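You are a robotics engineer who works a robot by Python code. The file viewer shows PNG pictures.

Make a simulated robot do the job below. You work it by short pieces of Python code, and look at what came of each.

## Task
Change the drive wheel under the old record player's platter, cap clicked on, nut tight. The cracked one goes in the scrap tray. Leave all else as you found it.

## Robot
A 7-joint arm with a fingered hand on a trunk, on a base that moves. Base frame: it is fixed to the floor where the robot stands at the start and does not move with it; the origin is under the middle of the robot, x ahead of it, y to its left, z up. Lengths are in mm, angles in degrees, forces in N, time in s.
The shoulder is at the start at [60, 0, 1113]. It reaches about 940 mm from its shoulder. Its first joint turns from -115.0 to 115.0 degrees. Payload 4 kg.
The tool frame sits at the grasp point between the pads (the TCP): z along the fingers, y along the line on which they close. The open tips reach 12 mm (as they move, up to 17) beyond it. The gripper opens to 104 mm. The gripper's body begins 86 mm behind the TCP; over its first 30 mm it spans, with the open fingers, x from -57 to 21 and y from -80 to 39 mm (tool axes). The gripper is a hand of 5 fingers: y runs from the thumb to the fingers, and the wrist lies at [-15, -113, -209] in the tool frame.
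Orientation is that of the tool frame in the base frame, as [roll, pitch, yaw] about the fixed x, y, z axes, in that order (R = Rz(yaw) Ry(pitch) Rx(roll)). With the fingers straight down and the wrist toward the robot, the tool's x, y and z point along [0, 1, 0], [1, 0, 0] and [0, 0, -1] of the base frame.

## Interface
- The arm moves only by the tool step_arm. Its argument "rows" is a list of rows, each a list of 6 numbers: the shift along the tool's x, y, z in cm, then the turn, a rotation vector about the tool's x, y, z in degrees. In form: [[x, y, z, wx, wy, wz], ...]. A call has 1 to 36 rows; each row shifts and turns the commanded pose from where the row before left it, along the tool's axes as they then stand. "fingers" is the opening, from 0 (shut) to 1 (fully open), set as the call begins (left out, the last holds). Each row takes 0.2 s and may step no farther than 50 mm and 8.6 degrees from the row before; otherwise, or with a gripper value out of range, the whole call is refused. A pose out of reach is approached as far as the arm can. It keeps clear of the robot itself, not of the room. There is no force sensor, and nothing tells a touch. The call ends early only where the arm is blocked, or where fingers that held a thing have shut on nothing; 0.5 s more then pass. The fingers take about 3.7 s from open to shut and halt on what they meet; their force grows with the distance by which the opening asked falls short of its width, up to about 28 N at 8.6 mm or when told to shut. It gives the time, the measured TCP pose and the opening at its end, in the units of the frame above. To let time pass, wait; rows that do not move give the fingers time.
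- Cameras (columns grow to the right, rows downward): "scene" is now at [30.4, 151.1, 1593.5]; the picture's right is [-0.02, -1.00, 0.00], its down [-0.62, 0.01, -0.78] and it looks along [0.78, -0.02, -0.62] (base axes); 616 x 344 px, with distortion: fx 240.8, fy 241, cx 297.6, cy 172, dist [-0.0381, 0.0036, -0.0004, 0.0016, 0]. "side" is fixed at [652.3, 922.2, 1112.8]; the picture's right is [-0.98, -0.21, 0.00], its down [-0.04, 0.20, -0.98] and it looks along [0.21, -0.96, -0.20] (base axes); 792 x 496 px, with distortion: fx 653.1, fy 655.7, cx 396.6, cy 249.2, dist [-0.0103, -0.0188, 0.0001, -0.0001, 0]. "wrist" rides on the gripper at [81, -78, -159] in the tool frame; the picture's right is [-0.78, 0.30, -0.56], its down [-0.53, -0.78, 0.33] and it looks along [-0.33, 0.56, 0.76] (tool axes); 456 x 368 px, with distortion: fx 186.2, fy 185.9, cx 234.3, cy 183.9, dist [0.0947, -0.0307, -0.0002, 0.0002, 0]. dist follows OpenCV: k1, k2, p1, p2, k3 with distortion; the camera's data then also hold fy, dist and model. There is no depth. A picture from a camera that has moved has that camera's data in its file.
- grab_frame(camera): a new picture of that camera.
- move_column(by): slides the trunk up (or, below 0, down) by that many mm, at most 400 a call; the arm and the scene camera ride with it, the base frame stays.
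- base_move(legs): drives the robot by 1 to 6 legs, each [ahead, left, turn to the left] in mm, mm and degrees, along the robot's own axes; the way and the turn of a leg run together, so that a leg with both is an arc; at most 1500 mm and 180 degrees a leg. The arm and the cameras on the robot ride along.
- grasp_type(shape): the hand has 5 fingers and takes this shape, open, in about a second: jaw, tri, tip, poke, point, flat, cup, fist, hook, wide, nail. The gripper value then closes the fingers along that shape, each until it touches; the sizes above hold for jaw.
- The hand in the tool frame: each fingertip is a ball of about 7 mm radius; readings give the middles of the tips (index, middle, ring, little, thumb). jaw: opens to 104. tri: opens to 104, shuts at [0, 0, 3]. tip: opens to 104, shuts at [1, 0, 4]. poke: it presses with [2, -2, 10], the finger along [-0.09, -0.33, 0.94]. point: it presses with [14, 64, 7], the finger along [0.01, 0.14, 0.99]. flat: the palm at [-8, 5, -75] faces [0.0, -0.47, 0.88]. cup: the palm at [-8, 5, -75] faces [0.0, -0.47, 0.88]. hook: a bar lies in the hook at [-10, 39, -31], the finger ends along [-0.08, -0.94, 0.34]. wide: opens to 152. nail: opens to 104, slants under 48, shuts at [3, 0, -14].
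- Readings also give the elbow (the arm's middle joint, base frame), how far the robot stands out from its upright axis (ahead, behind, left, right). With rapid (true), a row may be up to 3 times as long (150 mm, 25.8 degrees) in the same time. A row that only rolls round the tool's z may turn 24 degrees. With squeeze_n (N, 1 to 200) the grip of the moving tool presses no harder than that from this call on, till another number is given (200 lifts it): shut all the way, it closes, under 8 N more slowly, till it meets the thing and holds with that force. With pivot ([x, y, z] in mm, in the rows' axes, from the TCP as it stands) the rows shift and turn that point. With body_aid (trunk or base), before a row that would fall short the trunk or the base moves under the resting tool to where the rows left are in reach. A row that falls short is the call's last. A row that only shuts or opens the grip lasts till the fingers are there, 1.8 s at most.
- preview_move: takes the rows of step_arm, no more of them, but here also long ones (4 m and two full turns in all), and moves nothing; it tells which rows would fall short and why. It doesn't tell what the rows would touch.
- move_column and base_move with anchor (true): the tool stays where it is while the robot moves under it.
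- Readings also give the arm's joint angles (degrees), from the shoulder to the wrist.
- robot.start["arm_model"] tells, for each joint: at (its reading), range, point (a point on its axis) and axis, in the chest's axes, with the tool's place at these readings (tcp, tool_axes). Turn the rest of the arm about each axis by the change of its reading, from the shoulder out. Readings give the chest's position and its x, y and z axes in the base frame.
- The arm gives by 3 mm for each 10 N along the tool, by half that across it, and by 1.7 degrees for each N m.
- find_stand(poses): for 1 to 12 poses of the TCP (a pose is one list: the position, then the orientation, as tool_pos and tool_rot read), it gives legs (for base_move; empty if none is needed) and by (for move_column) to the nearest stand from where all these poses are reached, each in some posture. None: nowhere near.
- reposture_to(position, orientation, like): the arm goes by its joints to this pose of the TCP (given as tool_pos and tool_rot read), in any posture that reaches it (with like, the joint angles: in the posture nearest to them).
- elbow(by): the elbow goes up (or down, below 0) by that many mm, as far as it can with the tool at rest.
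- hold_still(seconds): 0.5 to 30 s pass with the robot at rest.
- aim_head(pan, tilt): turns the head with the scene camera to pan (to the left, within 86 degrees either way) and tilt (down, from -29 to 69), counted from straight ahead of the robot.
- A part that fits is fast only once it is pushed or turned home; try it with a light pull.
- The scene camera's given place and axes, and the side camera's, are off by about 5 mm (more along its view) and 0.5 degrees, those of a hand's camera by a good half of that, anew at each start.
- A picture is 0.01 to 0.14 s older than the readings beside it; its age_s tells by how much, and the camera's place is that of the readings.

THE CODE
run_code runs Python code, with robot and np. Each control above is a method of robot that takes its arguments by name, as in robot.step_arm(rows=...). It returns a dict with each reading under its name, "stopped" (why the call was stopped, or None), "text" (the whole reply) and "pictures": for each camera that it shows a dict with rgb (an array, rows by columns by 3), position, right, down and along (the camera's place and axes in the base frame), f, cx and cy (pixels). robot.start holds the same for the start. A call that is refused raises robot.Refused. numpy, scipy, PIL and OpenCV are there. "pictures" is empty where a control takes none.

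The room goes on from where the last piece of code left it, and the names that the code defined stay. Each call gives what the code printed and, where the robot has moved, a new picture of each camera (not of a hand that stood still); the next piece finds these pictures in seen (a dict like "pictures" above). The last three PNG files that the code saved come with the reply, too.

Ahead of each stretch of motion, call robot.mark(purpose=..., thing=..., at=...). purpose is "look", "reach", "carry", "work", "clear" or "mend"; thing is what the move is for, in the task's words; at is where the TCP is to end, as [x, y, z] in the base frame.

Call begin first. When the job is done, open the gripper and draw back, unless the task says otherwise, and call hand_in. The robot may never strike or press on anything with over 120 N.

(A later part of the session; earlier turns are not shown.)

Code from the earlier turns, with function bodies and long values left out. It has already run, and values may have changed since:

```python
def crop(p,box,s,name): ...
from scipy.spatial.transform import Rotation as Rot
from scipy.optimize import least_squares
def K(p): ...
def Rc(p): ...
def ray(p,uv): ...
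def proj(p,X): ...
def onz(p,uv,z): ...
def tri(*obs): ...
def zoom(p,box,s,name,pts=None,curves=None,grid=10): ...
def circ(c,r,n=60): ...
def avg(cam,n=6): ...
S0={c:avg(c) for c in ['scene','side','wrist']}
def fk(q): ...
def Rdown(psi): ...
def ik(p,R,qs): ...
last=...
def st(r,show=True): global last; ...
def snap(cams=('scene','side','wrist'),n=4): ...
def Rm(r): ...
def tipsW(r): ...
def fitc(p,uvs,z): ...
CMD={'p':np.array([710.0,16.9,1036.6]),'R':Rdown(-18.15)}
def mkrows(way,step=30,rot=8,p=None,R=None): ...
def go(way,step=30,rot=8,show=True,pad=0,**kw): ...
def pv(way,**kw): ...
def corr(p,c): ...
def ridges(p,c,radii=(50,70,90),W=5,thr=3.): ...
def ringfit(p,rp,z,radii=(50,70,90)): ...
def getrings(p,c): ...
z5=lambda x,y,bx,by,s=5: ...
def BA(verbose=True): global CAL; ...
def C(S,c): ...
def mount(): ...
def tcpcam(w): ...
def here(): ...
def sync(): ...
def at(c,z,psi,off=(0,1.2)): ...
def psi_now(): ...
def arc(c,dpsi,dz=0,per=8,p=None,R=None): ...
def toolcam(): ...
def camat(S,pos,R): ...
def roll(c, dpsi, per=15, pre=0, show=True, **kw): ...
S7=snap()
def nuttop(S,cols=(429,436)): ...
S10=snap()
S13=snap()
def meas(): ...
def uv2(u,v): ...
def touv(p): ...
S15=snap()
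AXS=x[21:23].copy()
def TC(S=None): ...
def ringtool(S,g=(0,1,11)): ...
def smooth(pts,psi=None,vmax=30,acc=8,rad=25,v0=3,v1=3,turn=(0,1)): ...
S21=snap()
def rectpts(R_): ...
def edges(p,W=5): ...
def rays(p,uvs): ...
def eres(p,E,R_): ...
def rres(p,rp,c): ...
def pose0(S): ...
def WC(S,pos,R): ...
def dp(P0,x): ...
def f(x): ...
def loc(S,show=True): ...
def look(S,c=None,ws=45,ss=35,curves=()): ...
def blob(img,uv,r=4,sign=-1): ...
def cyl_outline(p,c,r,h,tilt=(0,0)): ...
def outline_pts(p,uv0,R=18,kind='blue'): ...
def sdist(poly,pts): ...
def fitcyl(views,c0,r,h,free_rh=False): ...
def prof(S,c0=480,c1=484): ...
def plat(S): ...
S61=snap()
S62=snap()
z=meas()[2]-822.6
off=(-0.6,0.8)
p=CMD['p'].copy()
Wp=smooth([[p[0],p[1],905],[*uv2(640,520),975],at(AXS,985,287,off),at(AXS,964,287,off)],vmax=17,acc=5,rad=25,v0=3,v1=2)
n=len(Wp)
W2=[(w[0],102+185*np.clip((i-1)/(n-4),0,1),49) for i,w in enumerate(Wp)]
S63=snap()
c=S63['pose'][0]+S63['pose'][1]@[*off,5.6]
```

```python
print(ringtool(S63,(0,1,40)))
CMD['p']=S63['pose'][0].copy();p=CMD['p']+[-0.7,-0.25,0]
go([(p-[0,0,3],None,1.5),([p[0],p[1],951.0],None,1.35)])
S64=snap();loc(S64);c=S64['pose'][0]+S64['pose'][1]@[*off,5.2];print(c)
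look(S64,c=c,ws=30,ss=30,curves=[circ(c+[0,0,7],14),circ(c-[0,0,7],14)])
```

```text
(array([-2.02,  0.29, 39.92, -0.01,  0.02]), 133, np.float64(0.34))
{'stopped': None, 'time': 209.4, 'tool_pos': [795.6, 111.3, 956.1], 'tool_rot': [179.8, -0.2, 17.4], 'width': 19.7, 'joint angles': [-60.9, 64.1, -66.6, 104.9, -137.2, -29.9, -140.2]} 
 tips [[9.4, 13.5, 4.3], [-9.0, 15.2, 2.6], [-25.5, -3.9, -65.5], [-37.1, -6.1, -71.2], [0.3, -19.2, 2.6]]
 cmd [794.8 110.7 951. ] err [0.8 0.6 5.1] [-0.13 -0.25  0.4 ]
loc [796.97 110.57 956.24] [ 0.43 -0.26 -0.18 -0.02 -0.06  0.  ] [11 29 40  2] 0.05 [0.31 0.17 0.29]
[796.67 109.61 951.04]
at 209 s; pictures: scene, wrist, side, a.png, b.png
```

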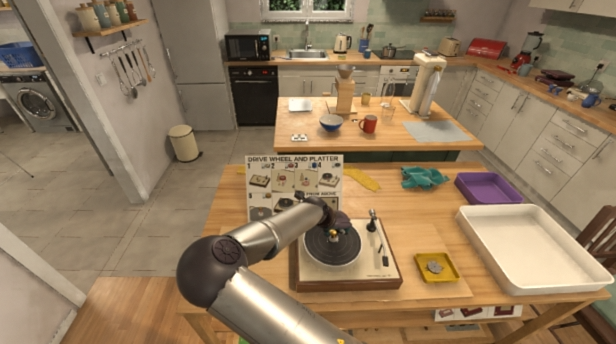

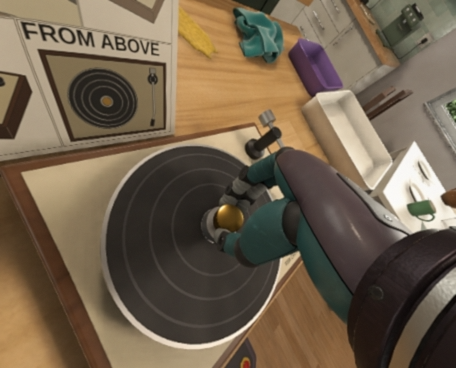

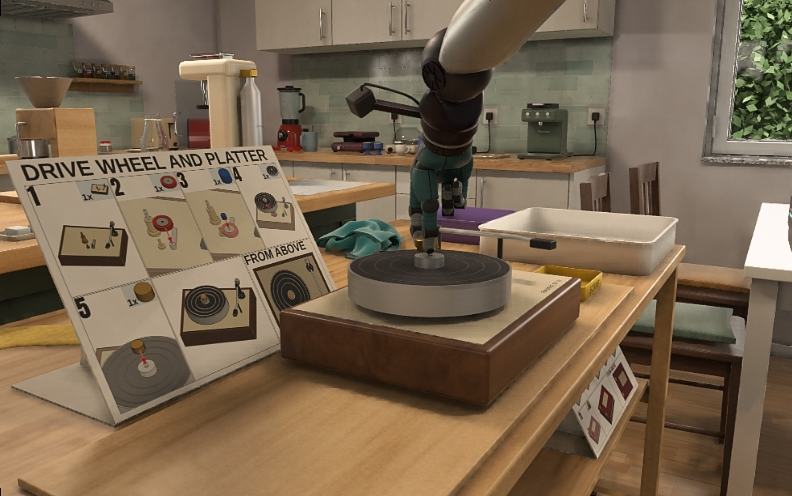

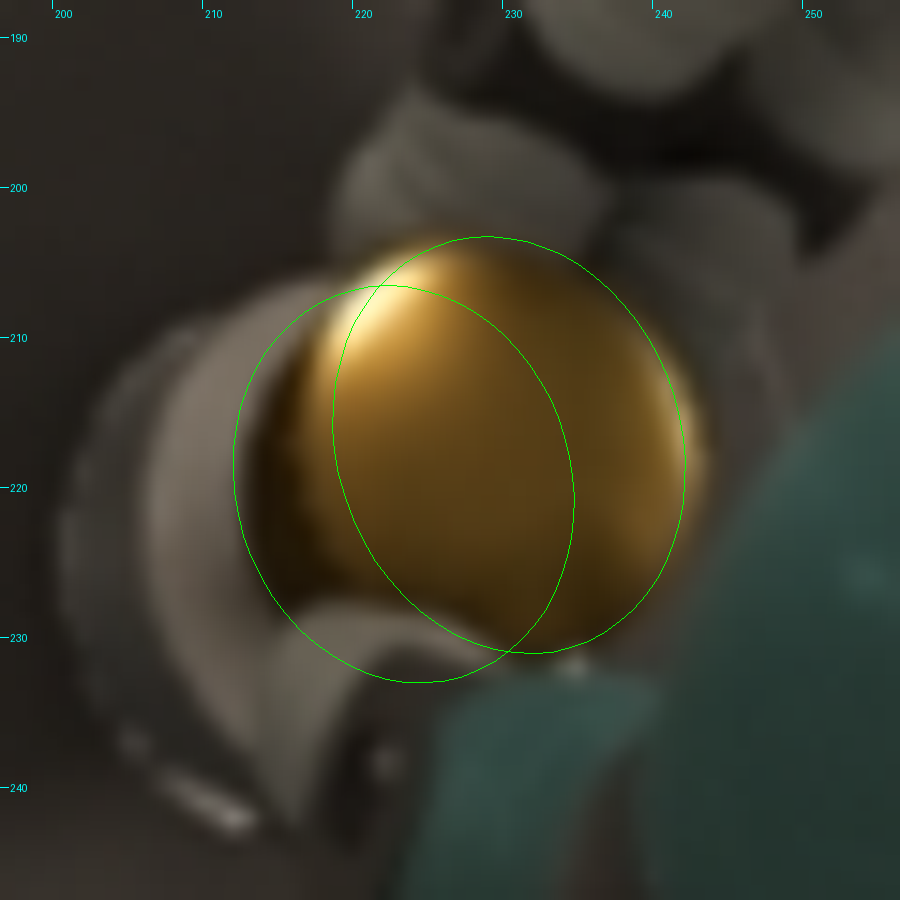

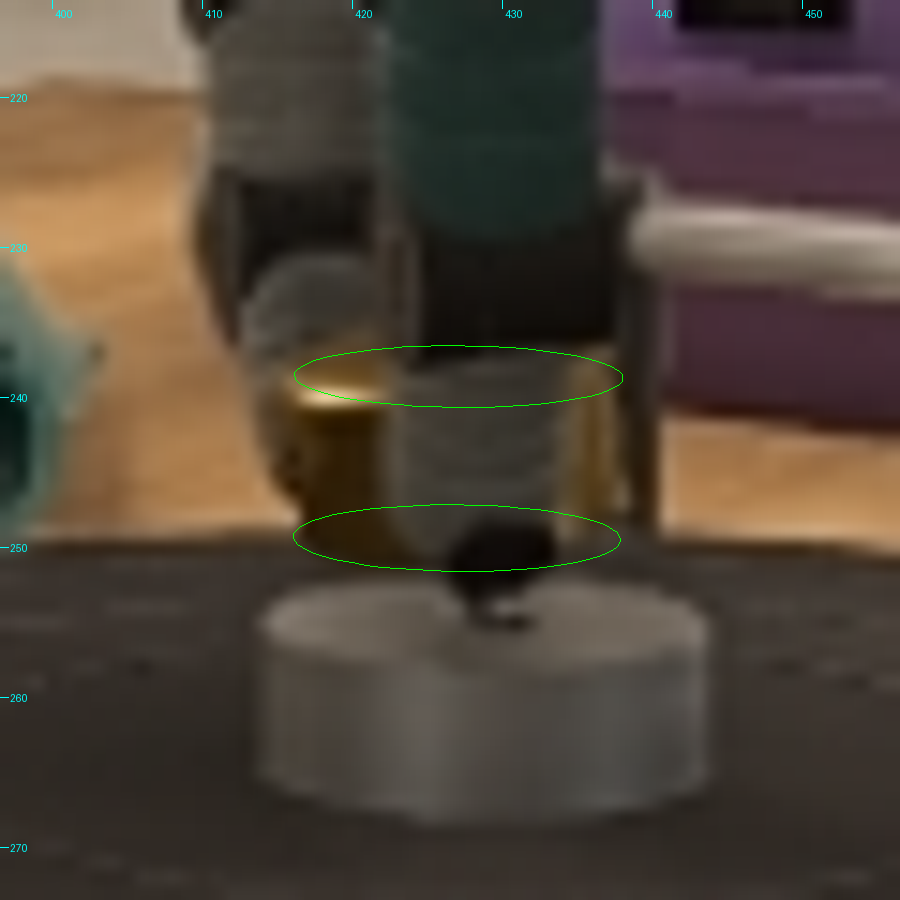

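```python
def nutcurves(c,t):
    Rr=Rot.from_rotvec(np.radians([-t[1],t[0],0])).as_matrix();return [circ([0,0,7],14)@Rr.T+c,circ([0,0,-7],14)@Rr.T+c]
fw=lambda x,y:z5(x,y,197,188,15);fs=lambda x,y:z5(x,y,397,214,15)
top_w=np.array([fw(*a) for a in [(300,430),(330,320),(400,255),(470,243),(640,320),(700,430),(690,550),(620,630),(345,570)]])
bot_w=np.array([fw(*a) for a in [(250,450),(265,380),(290,335),(258,540),(285,600)]])
top_s=np.array([fs(*a) for a in [(283,392),(330,352),(370,335),(340,405),(380,404),(615,355)]])
sil_s=np.array([fs(*a) for a in [(295,450),(305,520),(618,400),(622,470)]])
sdv=C(S64,'side')
def f(x):
    k=nutcurves(c+x[:3]-10,x[3:]-10)
    return np.r_[sdist(proj(S64['W'],k[0]),top_w),sdist(proj(S64['W'],k[1]),bot_w),sdist(proj(sdv,k[0]),top_s),sdist(cyl_outline(sdv,c+x[:3]-10,14,14,(-(x[4]-10),x[3]-10)),sil_s)]
s=least_squares(f,np.array([10,10,10,17,14.]),diff_step=5e-3,loss='soft_l1',f_scale=.4);print(c+s.x[:3]-10,s.x[3:]-10,s.fun.std())
k=nutcurves(c+s.x[:3]-10,s.x[3:]-10);print('top',k[0][:-1].mean(0),'bottom',k[1][:-1].mean(0))
look(S64,c=c,ws=30,ss=30,curves=k);print(ringtool(S64,(0,1,31)))
g=S15['side']['rgb'].astype(float).mean(2)[250:254,422:436].mean(0);print(g.round());g=S21['side']['rgb'].astype(float)[...,2][272:284,416:441].mean(0);print(g.round());print(proj(sdv,[*AXS,942]),proj(sdv,[*AXS,907]))
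```

```text
[796.53 110.38 952.69] [7.87 6.27] 0.3837146110682125
top [797.49 111.14 959.59] bottom [795.58 109.62 945.8 ]
(array([-3.45, -0.73, 31.5 , -0.26, -0.18]), 133, np.float64(0.3))
[ 73.  74.  72.  72. 134. 140.  64.  79. 157. 147.  82.  69.  72.  74.]
[145. 145. 146. 151.  97.  35.  29.  26.  24.  25.  25.  24.  25.  26.  27.  27.  29.  36.  33.  21.  13. 112. 156. 148. 147.]
[428.81 251.01] [428.53 277.59]
at 209 s; pictures: a.png, b.png
```

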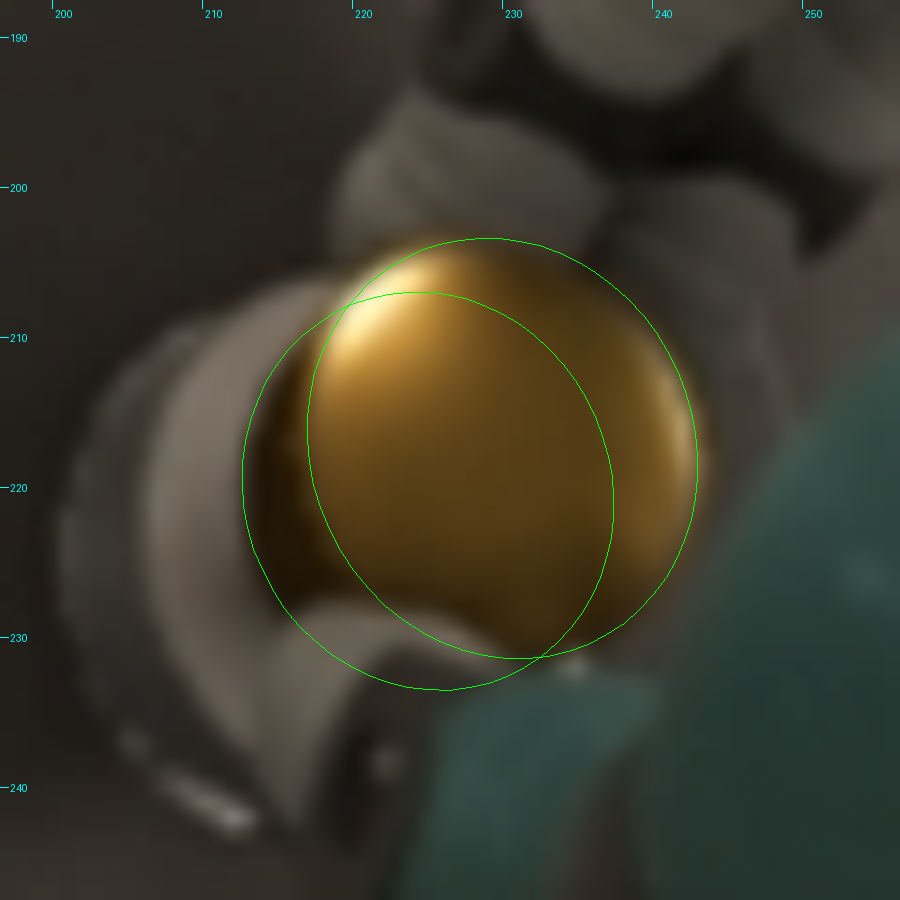

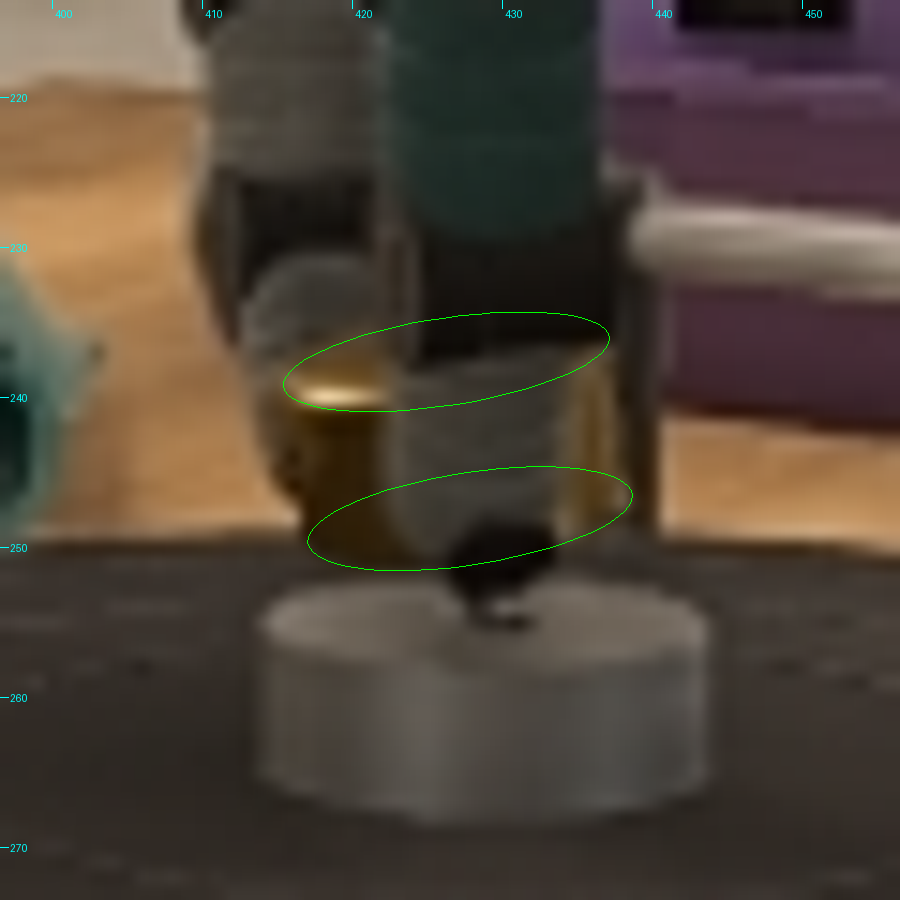

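```python
robot.mark(purpose='mend',thing='nut',at=[794,110,953])
p=CMD['p'].copy()
go([([p[0],p[1],956.0],None,1.7),([p[0]-0.8,p[1]-0.4,956.0],None,.5)],pad=1)
S65=snap();loc(S65);c=S65['pose'][0]+S65['pose'][1]@[*off,5.2];print(c)
look(S65,c=[796.67,109.61,951.04],ws=30,ss=30,curves=[circ(c+[0,0,7],14),circ(c-[0,0,7],14)])
```

```text
{'stopped': None, 'time': 210.7, 'tool_pos': [795.9, 111.3, 957.0], 'tool_rot': [179.9, -0.1, 17.4], 'width': 19.4, 'joint angles': [-61.1, 63.9, -66.7, 105.2, -137.4, -30.1, -140.3]} 
 tips [[9.4, 13.5, 4.3], [-9.0, 15.2, 2.6], [-25.5, -3.9, -65.5], [-37.1, -6.1, -71.2], [0.3, -19.2, 2.6]]
 cmd [794.  110.3 956. ] err [1.9 1.  1. ] [-0.07 -0.13  0.4 ]
loc [796.5  110.65 957.36] [-0.12 -0.41 -0.09 -0.01 -0.02 -0.03] [11 29 40  1] 0.05 [0.27 0.18 0.29]
[796.18 109.7  952.16]
at 211 s; pictures: scene, wrist, side, a.png, b.png
```

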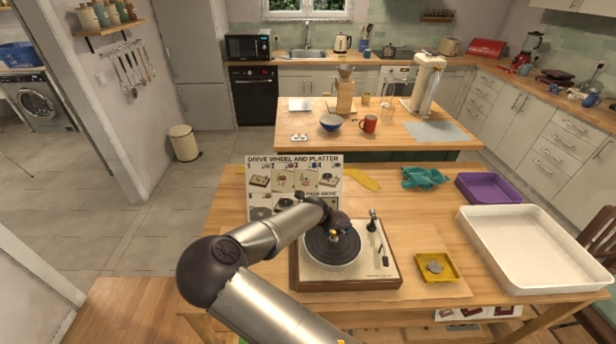

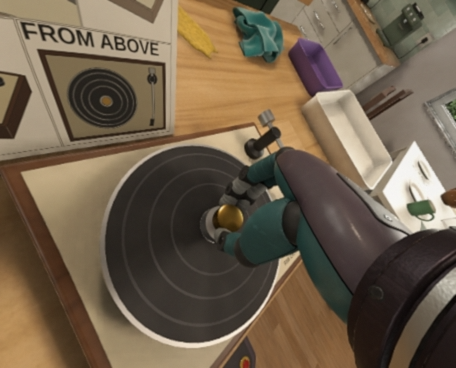

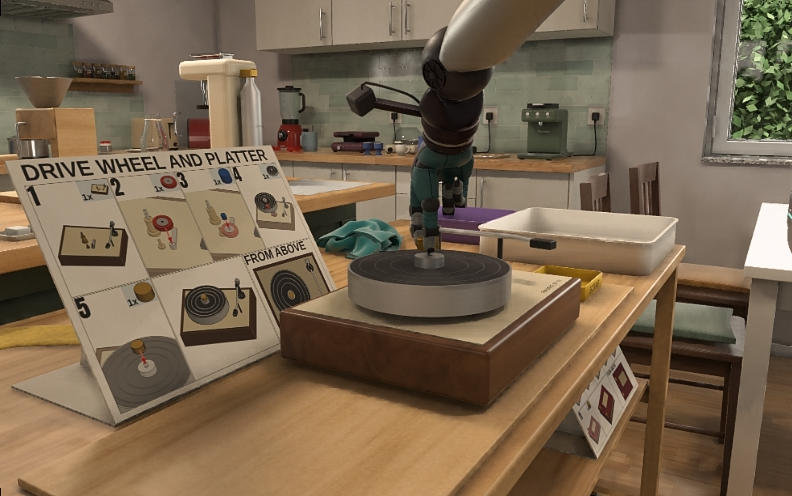

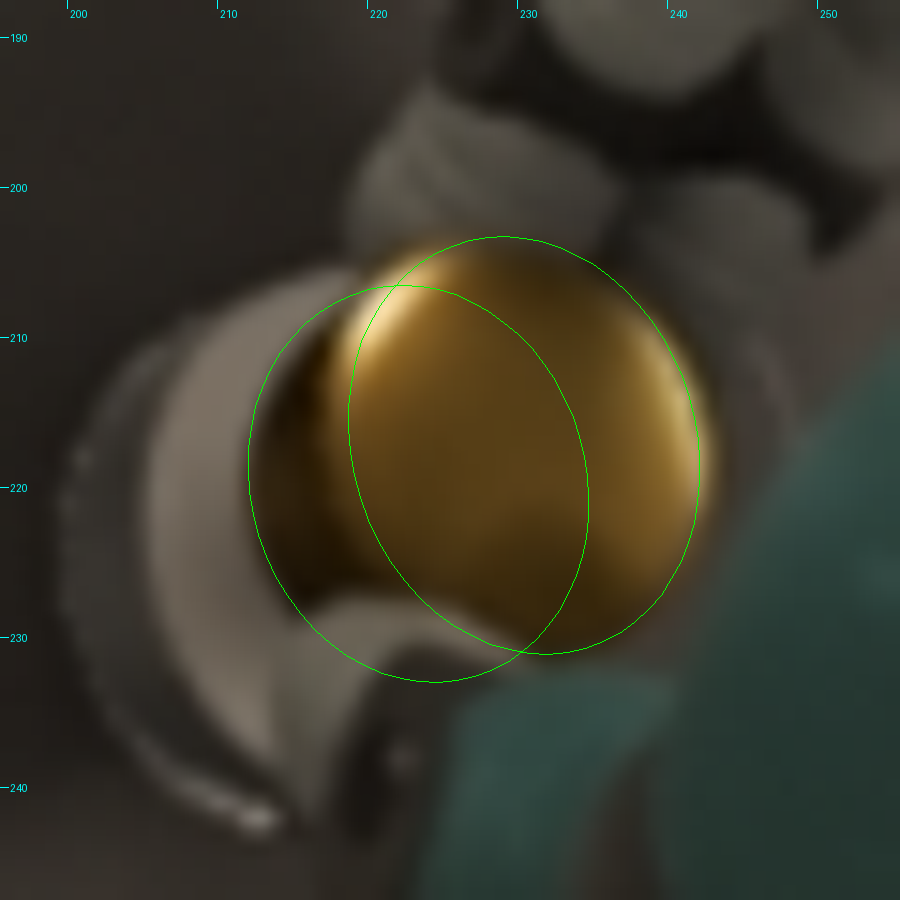

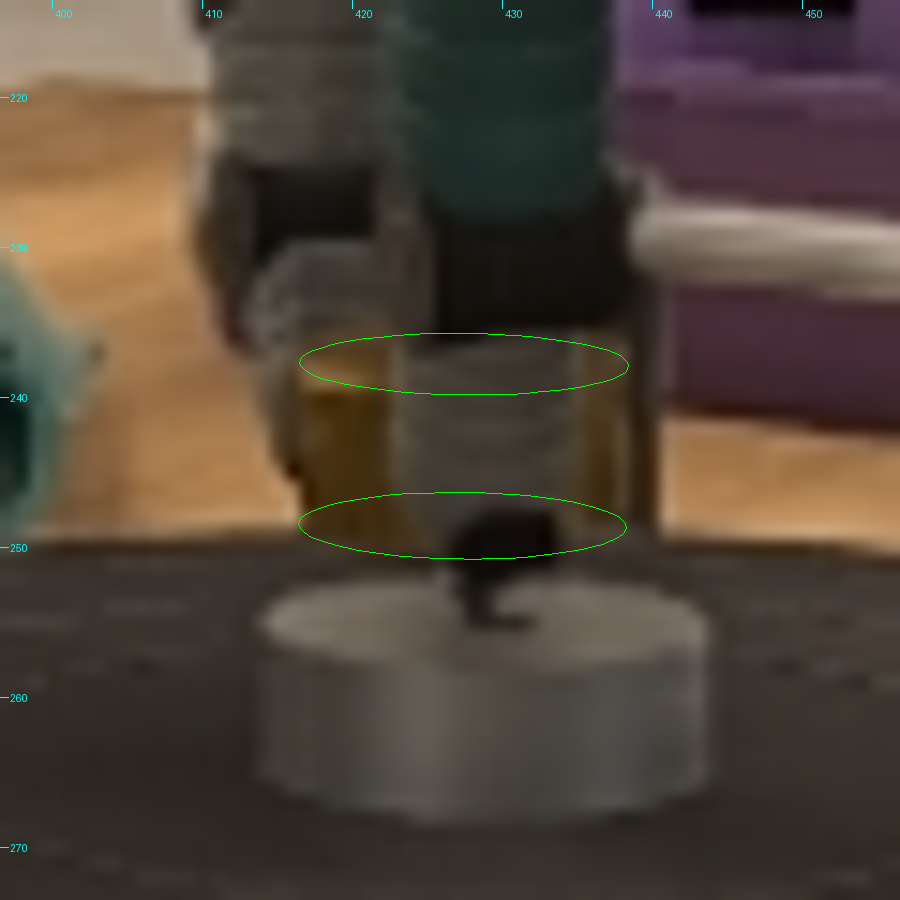

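```python
p=CMD['p'].copy()
go([(p+[-1.4,-0.2,0.3],None,.4)],pad=1)
S66=snap();loc(S66);c=S66['pose'][0]+S66['pose'][1]@[*off,5.2];print(c)
look(S66,c=[796.67,109.61,951.04],ws=30,ss=30,curves=[circ(c+[0,0,7],14),circ(c-[0,0,7],14)])
```

```text
{'stopped': None, 'time': 211.8, 'tool_pos': [794.0, 109.7, 955.2], 'tool_rot': [179.9, 0.0, 17.2], 'width': 19.0, 'joint angles': [-61.1, 63.8, -66.6, 105.6, -137.2, -29.8, -140.4]} 
 tips [[8.5, 14.8, 4.1], [-9.4, 16.0, 4.2], [-25.5, -3.9, -65.5], [-37.1, -6.1, -71.2], [0.3, -19.2, 2.6]]
 cmd [792.6 110.1 956.3] err [ 1.4 -0.4 -1.1] [-0.1  -0.03  0.2 ]
loc [794.29 110.07 955.5 ] [-0.35  0.19 -0.27  0.01 -0.    0.05] [11 29 40  1] 0.06 [0.27 0.18 0.3 ]
[793.95 109.13 950.3 ]
at 212 s; pictures: scene, wrist, side, a.png, b.png
```

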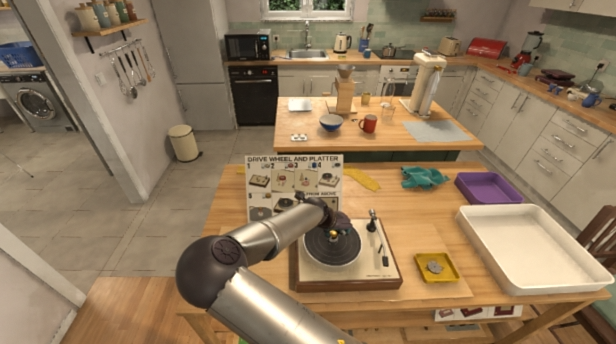

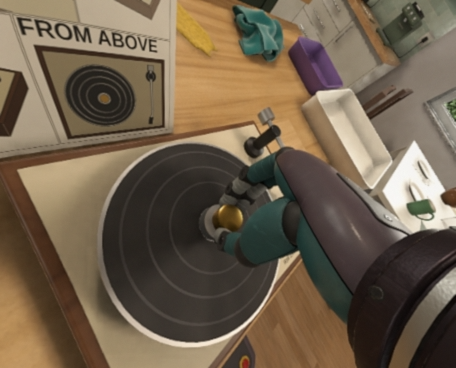

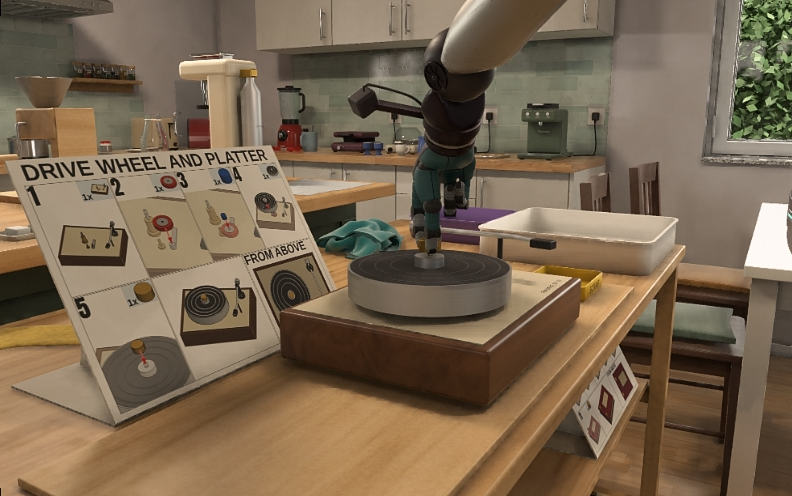

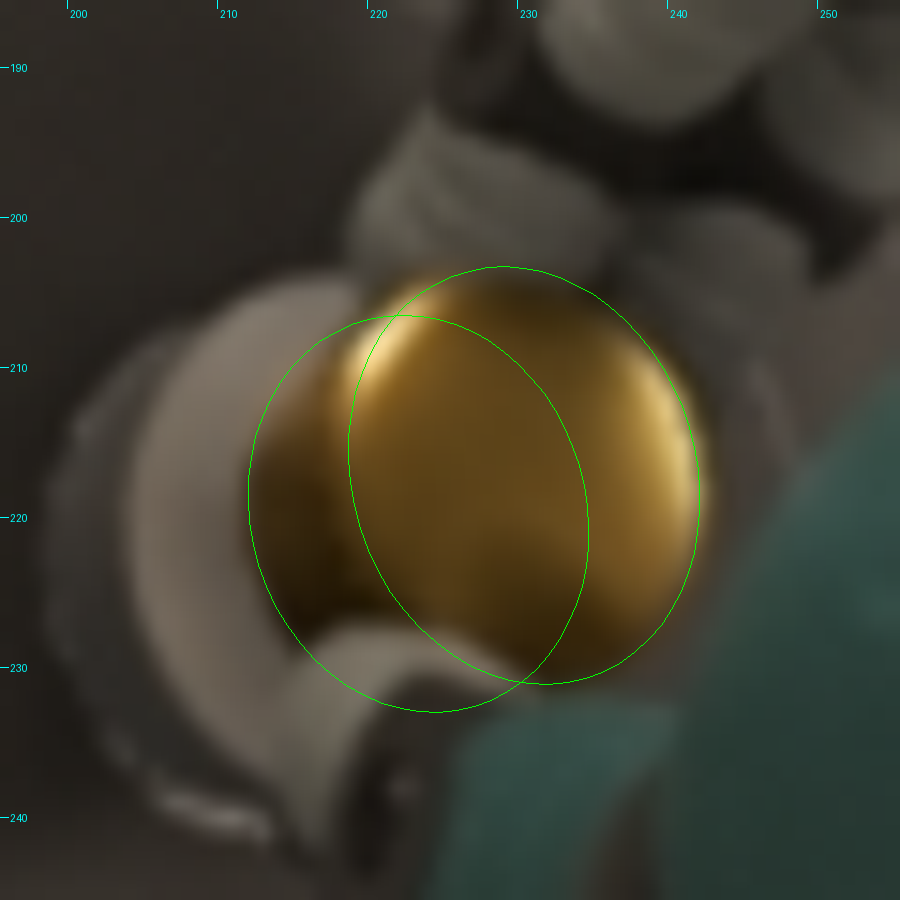

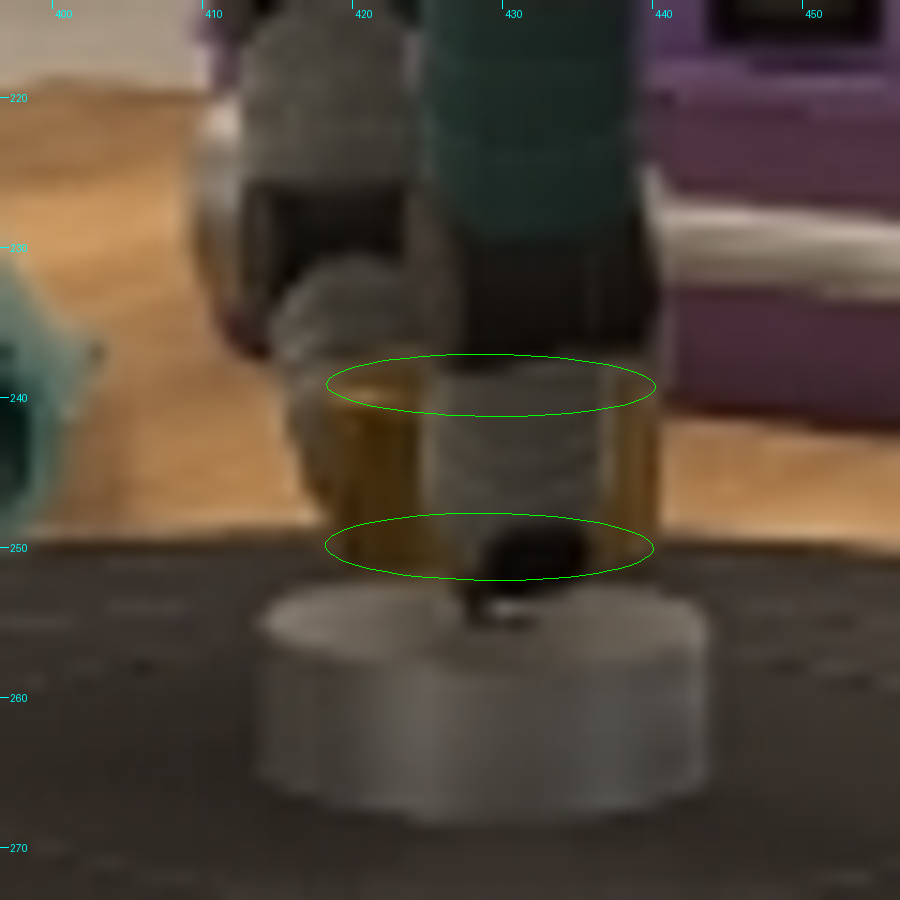

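```python
robot.mark(purpose='work',thing='nut',at=[794,110,951])
CMD['p']=S66['pose'][0].copy();p=CMD['p']+[0.35,0.4,0]
go([([p[0],p[1],951.3],None,1.1)],pad=1)
S67=snap();loc(S67);c=S67['pose'][0]+S67['pose'][1]@[*off,5.2];print(c)
look(S67,c=[796.67,109.61,951.04],ws=30,ss=30,curves=[circ([*AXS,954.4],14),circ([*AXS,940.4],14)])
```

```text
{'stopped': None, 'time': 212.9, 'tool_pos': [794.4, 110.3, 953.0], 'tool_rot': [179.9, -0.1, 17.2], 'width': 18.5, 'joint angles': [-61.0, 64.1, -66.1, 105.6, -137.0, -29.4, -140.3]} 
 tips [[8.5, 14.8, 4.1], [-9.4, 16.0, 4.2], [-25.5, -3.9, -65.5], [-37.1, -6.1, -71.2], [-0.2, -18.5, 2.6]]
 cmd [794.6 110.5 951.3] err [-0.2 -0.2  1.7] [-0.07 -0.12  0.2 ]
loc [794.16 110.2  952.15] [-0.56 -0.07 -0.6   0.01  0.    0.  ] [11 29 40  1] 0.05 [0.28 0.17 0.31]
[793.84 109.25 946.95]
at 213 s; pictures: scene, wrist, side, a.png, b.png
```

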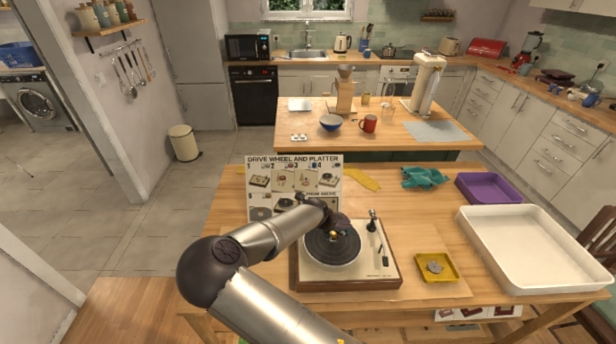

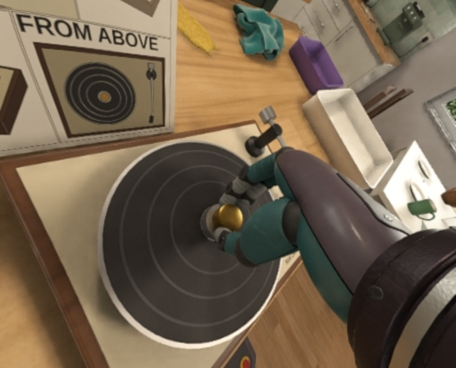

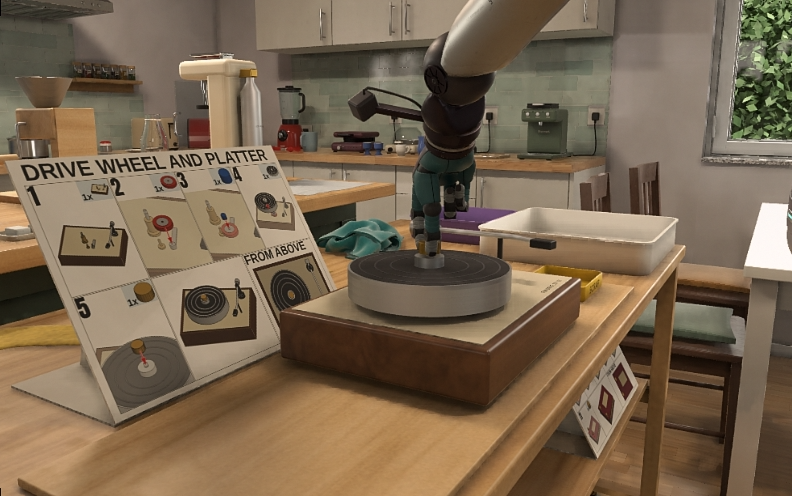

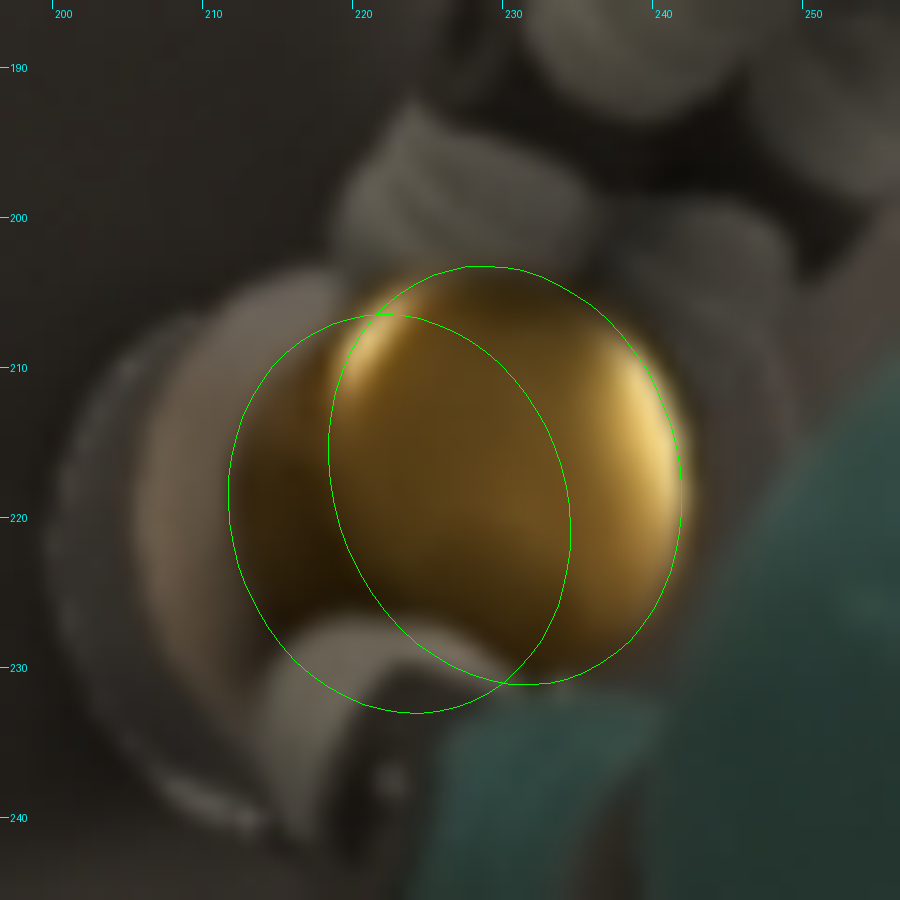

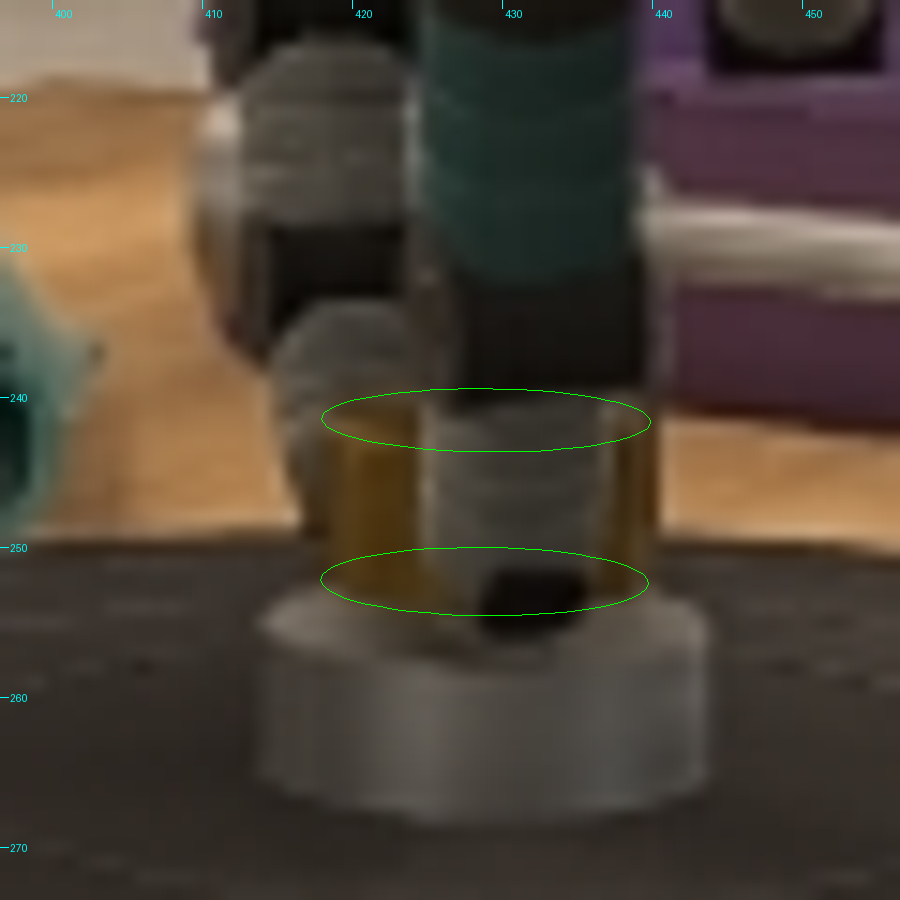

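```python
AX2=AXS+[0.25,0]
W=arc(AX2,-305,-1.1,per=8.5);W=[(q-[0,0,min(1.0,0.3*(i+1))],R) for i,(q,R) in enumerate(W)]
go(W,rot=8.55)
S68=snap();loc(S68)
look(S68,c=[796.67,109.61,951.04],ws=30,ss=30,curves=[circ([*AXS,954.4],14),circ([*AXS,940.4],14)])
for S in (S0,S7,S10,S13,S68): print(nuttop(S))
```

```text
{'stopped': None, 'time': 220.6, 'tool_pos': [793.7, 110.4, 951.2], 'tool_rot': [-179.8, -0.1, 72.0], 'width': 18.5, 'joint angles': [-46.0, 52.2, -57.4, 115.2, -67.4, -34.2, 93.0]} 
 tips [[8.5, 14.8, 4.1], [-9.4, 16.0, 4.2], [-25.5, -3.9, -65.5], [-37.1, -6.1, -71.2], [-0.2, -18.5, 2.6]]
 cmd [794.  110.3 949.2] err [-0.3  0.1  2. ] [0.16 0.16 0.  ]
loc [793.66 110.18 951.32] [ 0.52 -0.08  0.01  0.01 -0.07  0.07] [ 4 37  9 14] 0.04 [0.32 0.2  0.23]
[ 37.  37.  37.  36.  36.  36.  36.  36.  36.  36.  91. 102.  94.  94.]
[35. 35. 34. 33. 33. 34. 34. 33. 34. 88. 87. 76. 70. 66.]
[34. 33. 34. 34. 33. 34. 33. 34. 73. 87. 77. 71. 65. 62.]
[33. 33. 33. 33. 33. 33. 33. 68. 97. 84. 78. 76. 71. 69.]
[34. 34. 34. 34. 34. 35. 34. 36. 75. 83. 73. 69. 69. 70.]
at 221 s; pictures: scene, wrist, side, a.png, b.png
```

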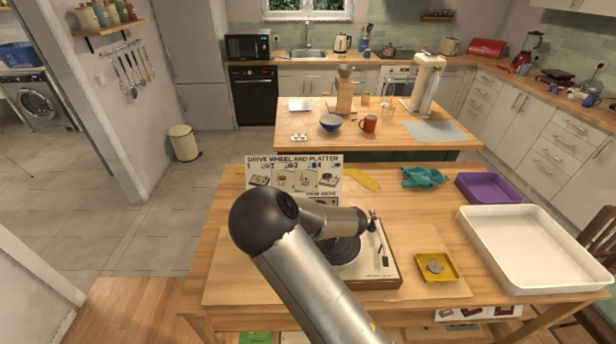

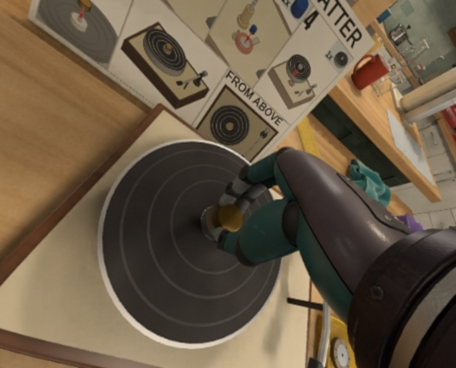

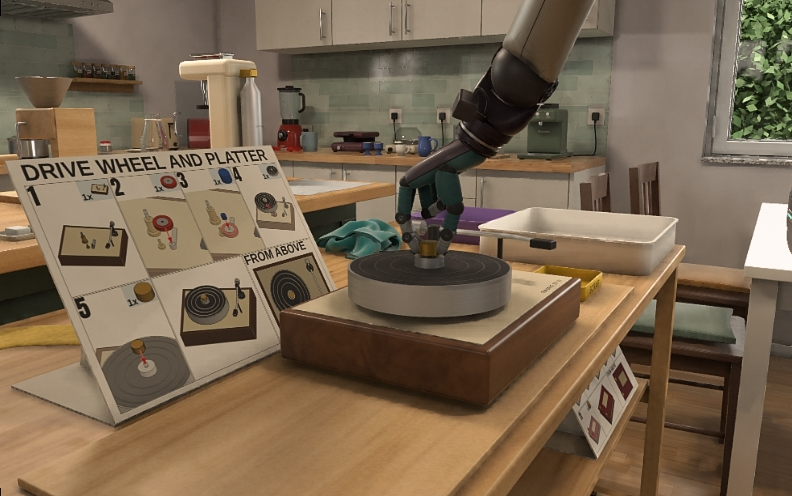

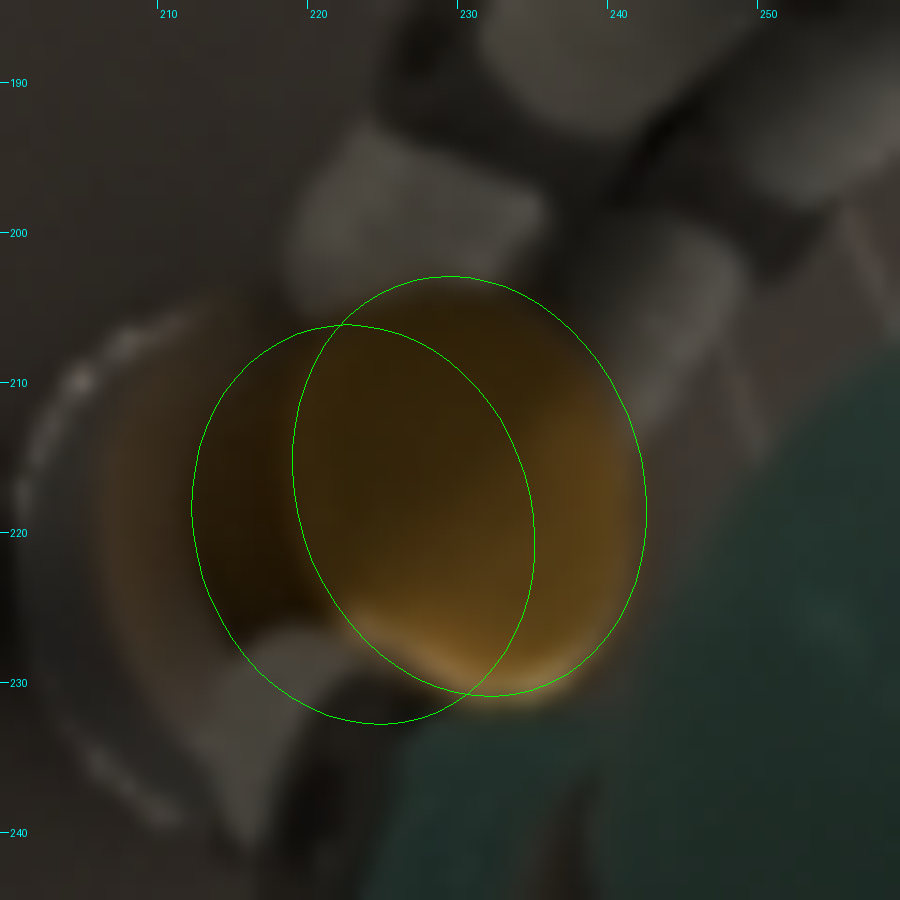

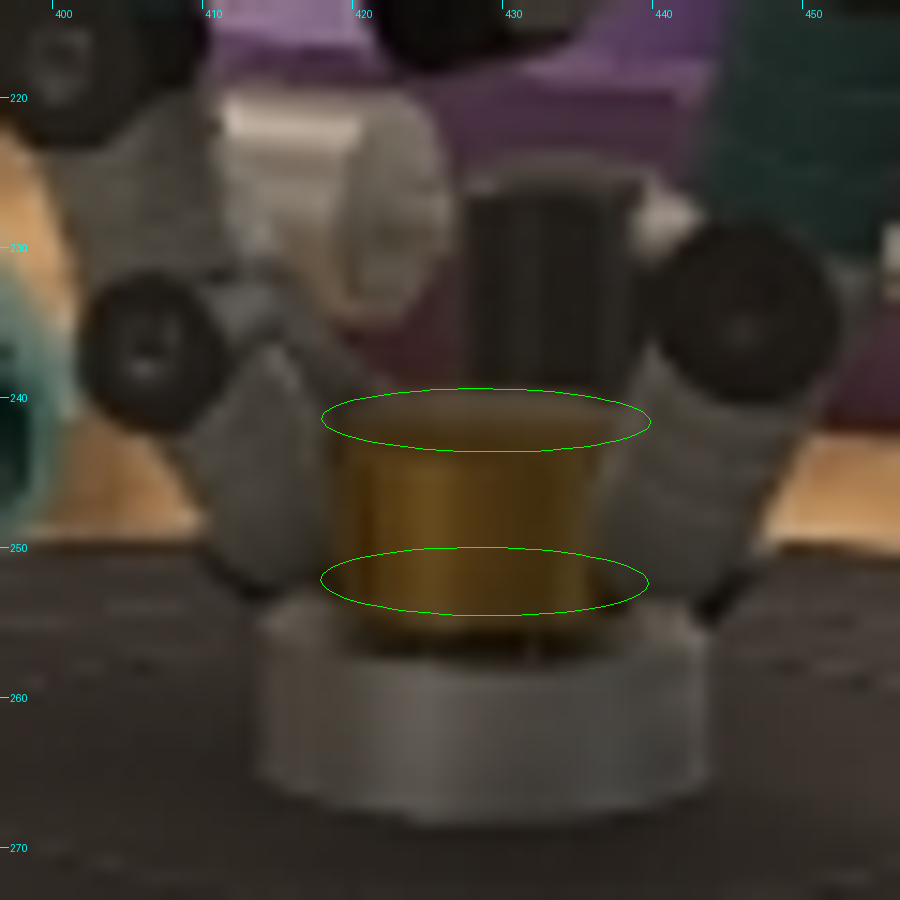

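```python
def stroke(back,fwd,z,sq):
    go([([*CMD['p'][:2],z+0.3],None)],fingers=0.42,pad=2,show=False)
    roll(AX2,back,show=False)
    S=snap();loc(S);CMD['p']=0.5*CMD['p']+0.5*S['pose'][0];ps=psi_now()
    go([(at(AX2,z,ps,(-0.3,1.2)),None)],fingers=0.0,squeeze_n=sq,pad=4,show=False)
    print(last['width'],last['fingertips'])
    go(arc(AX2,-fwd,-1.25*fwd/360-.5,per=8.5),rot=8.55)
    S=snap();loc(S);print(nuttop(S));return S
S70=stroke(305,305,950.8,14)
look(S70,c=[796.67,109.61,951.04],ws=30,ss=30,curves=[circ([*AXS,950.6],14)])
```

```text
cmd [794.6 110.5 951.1] -73.0 err [-1.9  1.2  1.9] [-1.9  2.1  1. ] [0.07 0.12 0.2 ]
loc [793.07 111.81 952.58] [ 0.36 -0.32  0.02 -0.02 -0.07 -0.02] [11 30 40  2] 0.07 [0.32 0.17 0.29]
21.4 [[8.5, 16.6, 3.7], [-8.8, 16.5, 4.0], [-25.2, -7.5, -59.0], [-35.8, -7.9, -64.8], [-0.8, -16.4, 1.7]]
{'stopped': None, 'time': 235.7, 'tool_pos': [791.5, 111.3, 950.4], 'tool_rot': [-179.9, -0.2, 72.3], 'width': 19.0, 'joint angles': [-47.3, 54.2, -59.5, 115.3, -66.7, -36.4, 93.8]} 
 tips [[9.5, 15.1, 3.9], [-10.4, 15.4, 3.5], [-25.1, -3.3, -65.8], [-36.9, -5.6, -71.0], [-0.4, -18.1, 2.6]]
 cmd [793.4 110.4 949.2] err [-1.9  0.9  1.2] [0.22 0.03 0.3 ]
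loc [793.23 110.3  950.52] [ 1.23  0.06  0.43 -0.01 -0.05  0.02] [ 5 37 10 14] 0.02 [0.3  0.19 0.23]
[35. 34. 34. 34. 34. 34. 34. 34. 40. 89. 81. 74. 71. 66.]
at 236 s; pictures: scene, wrist, side, a.png, b.png
```

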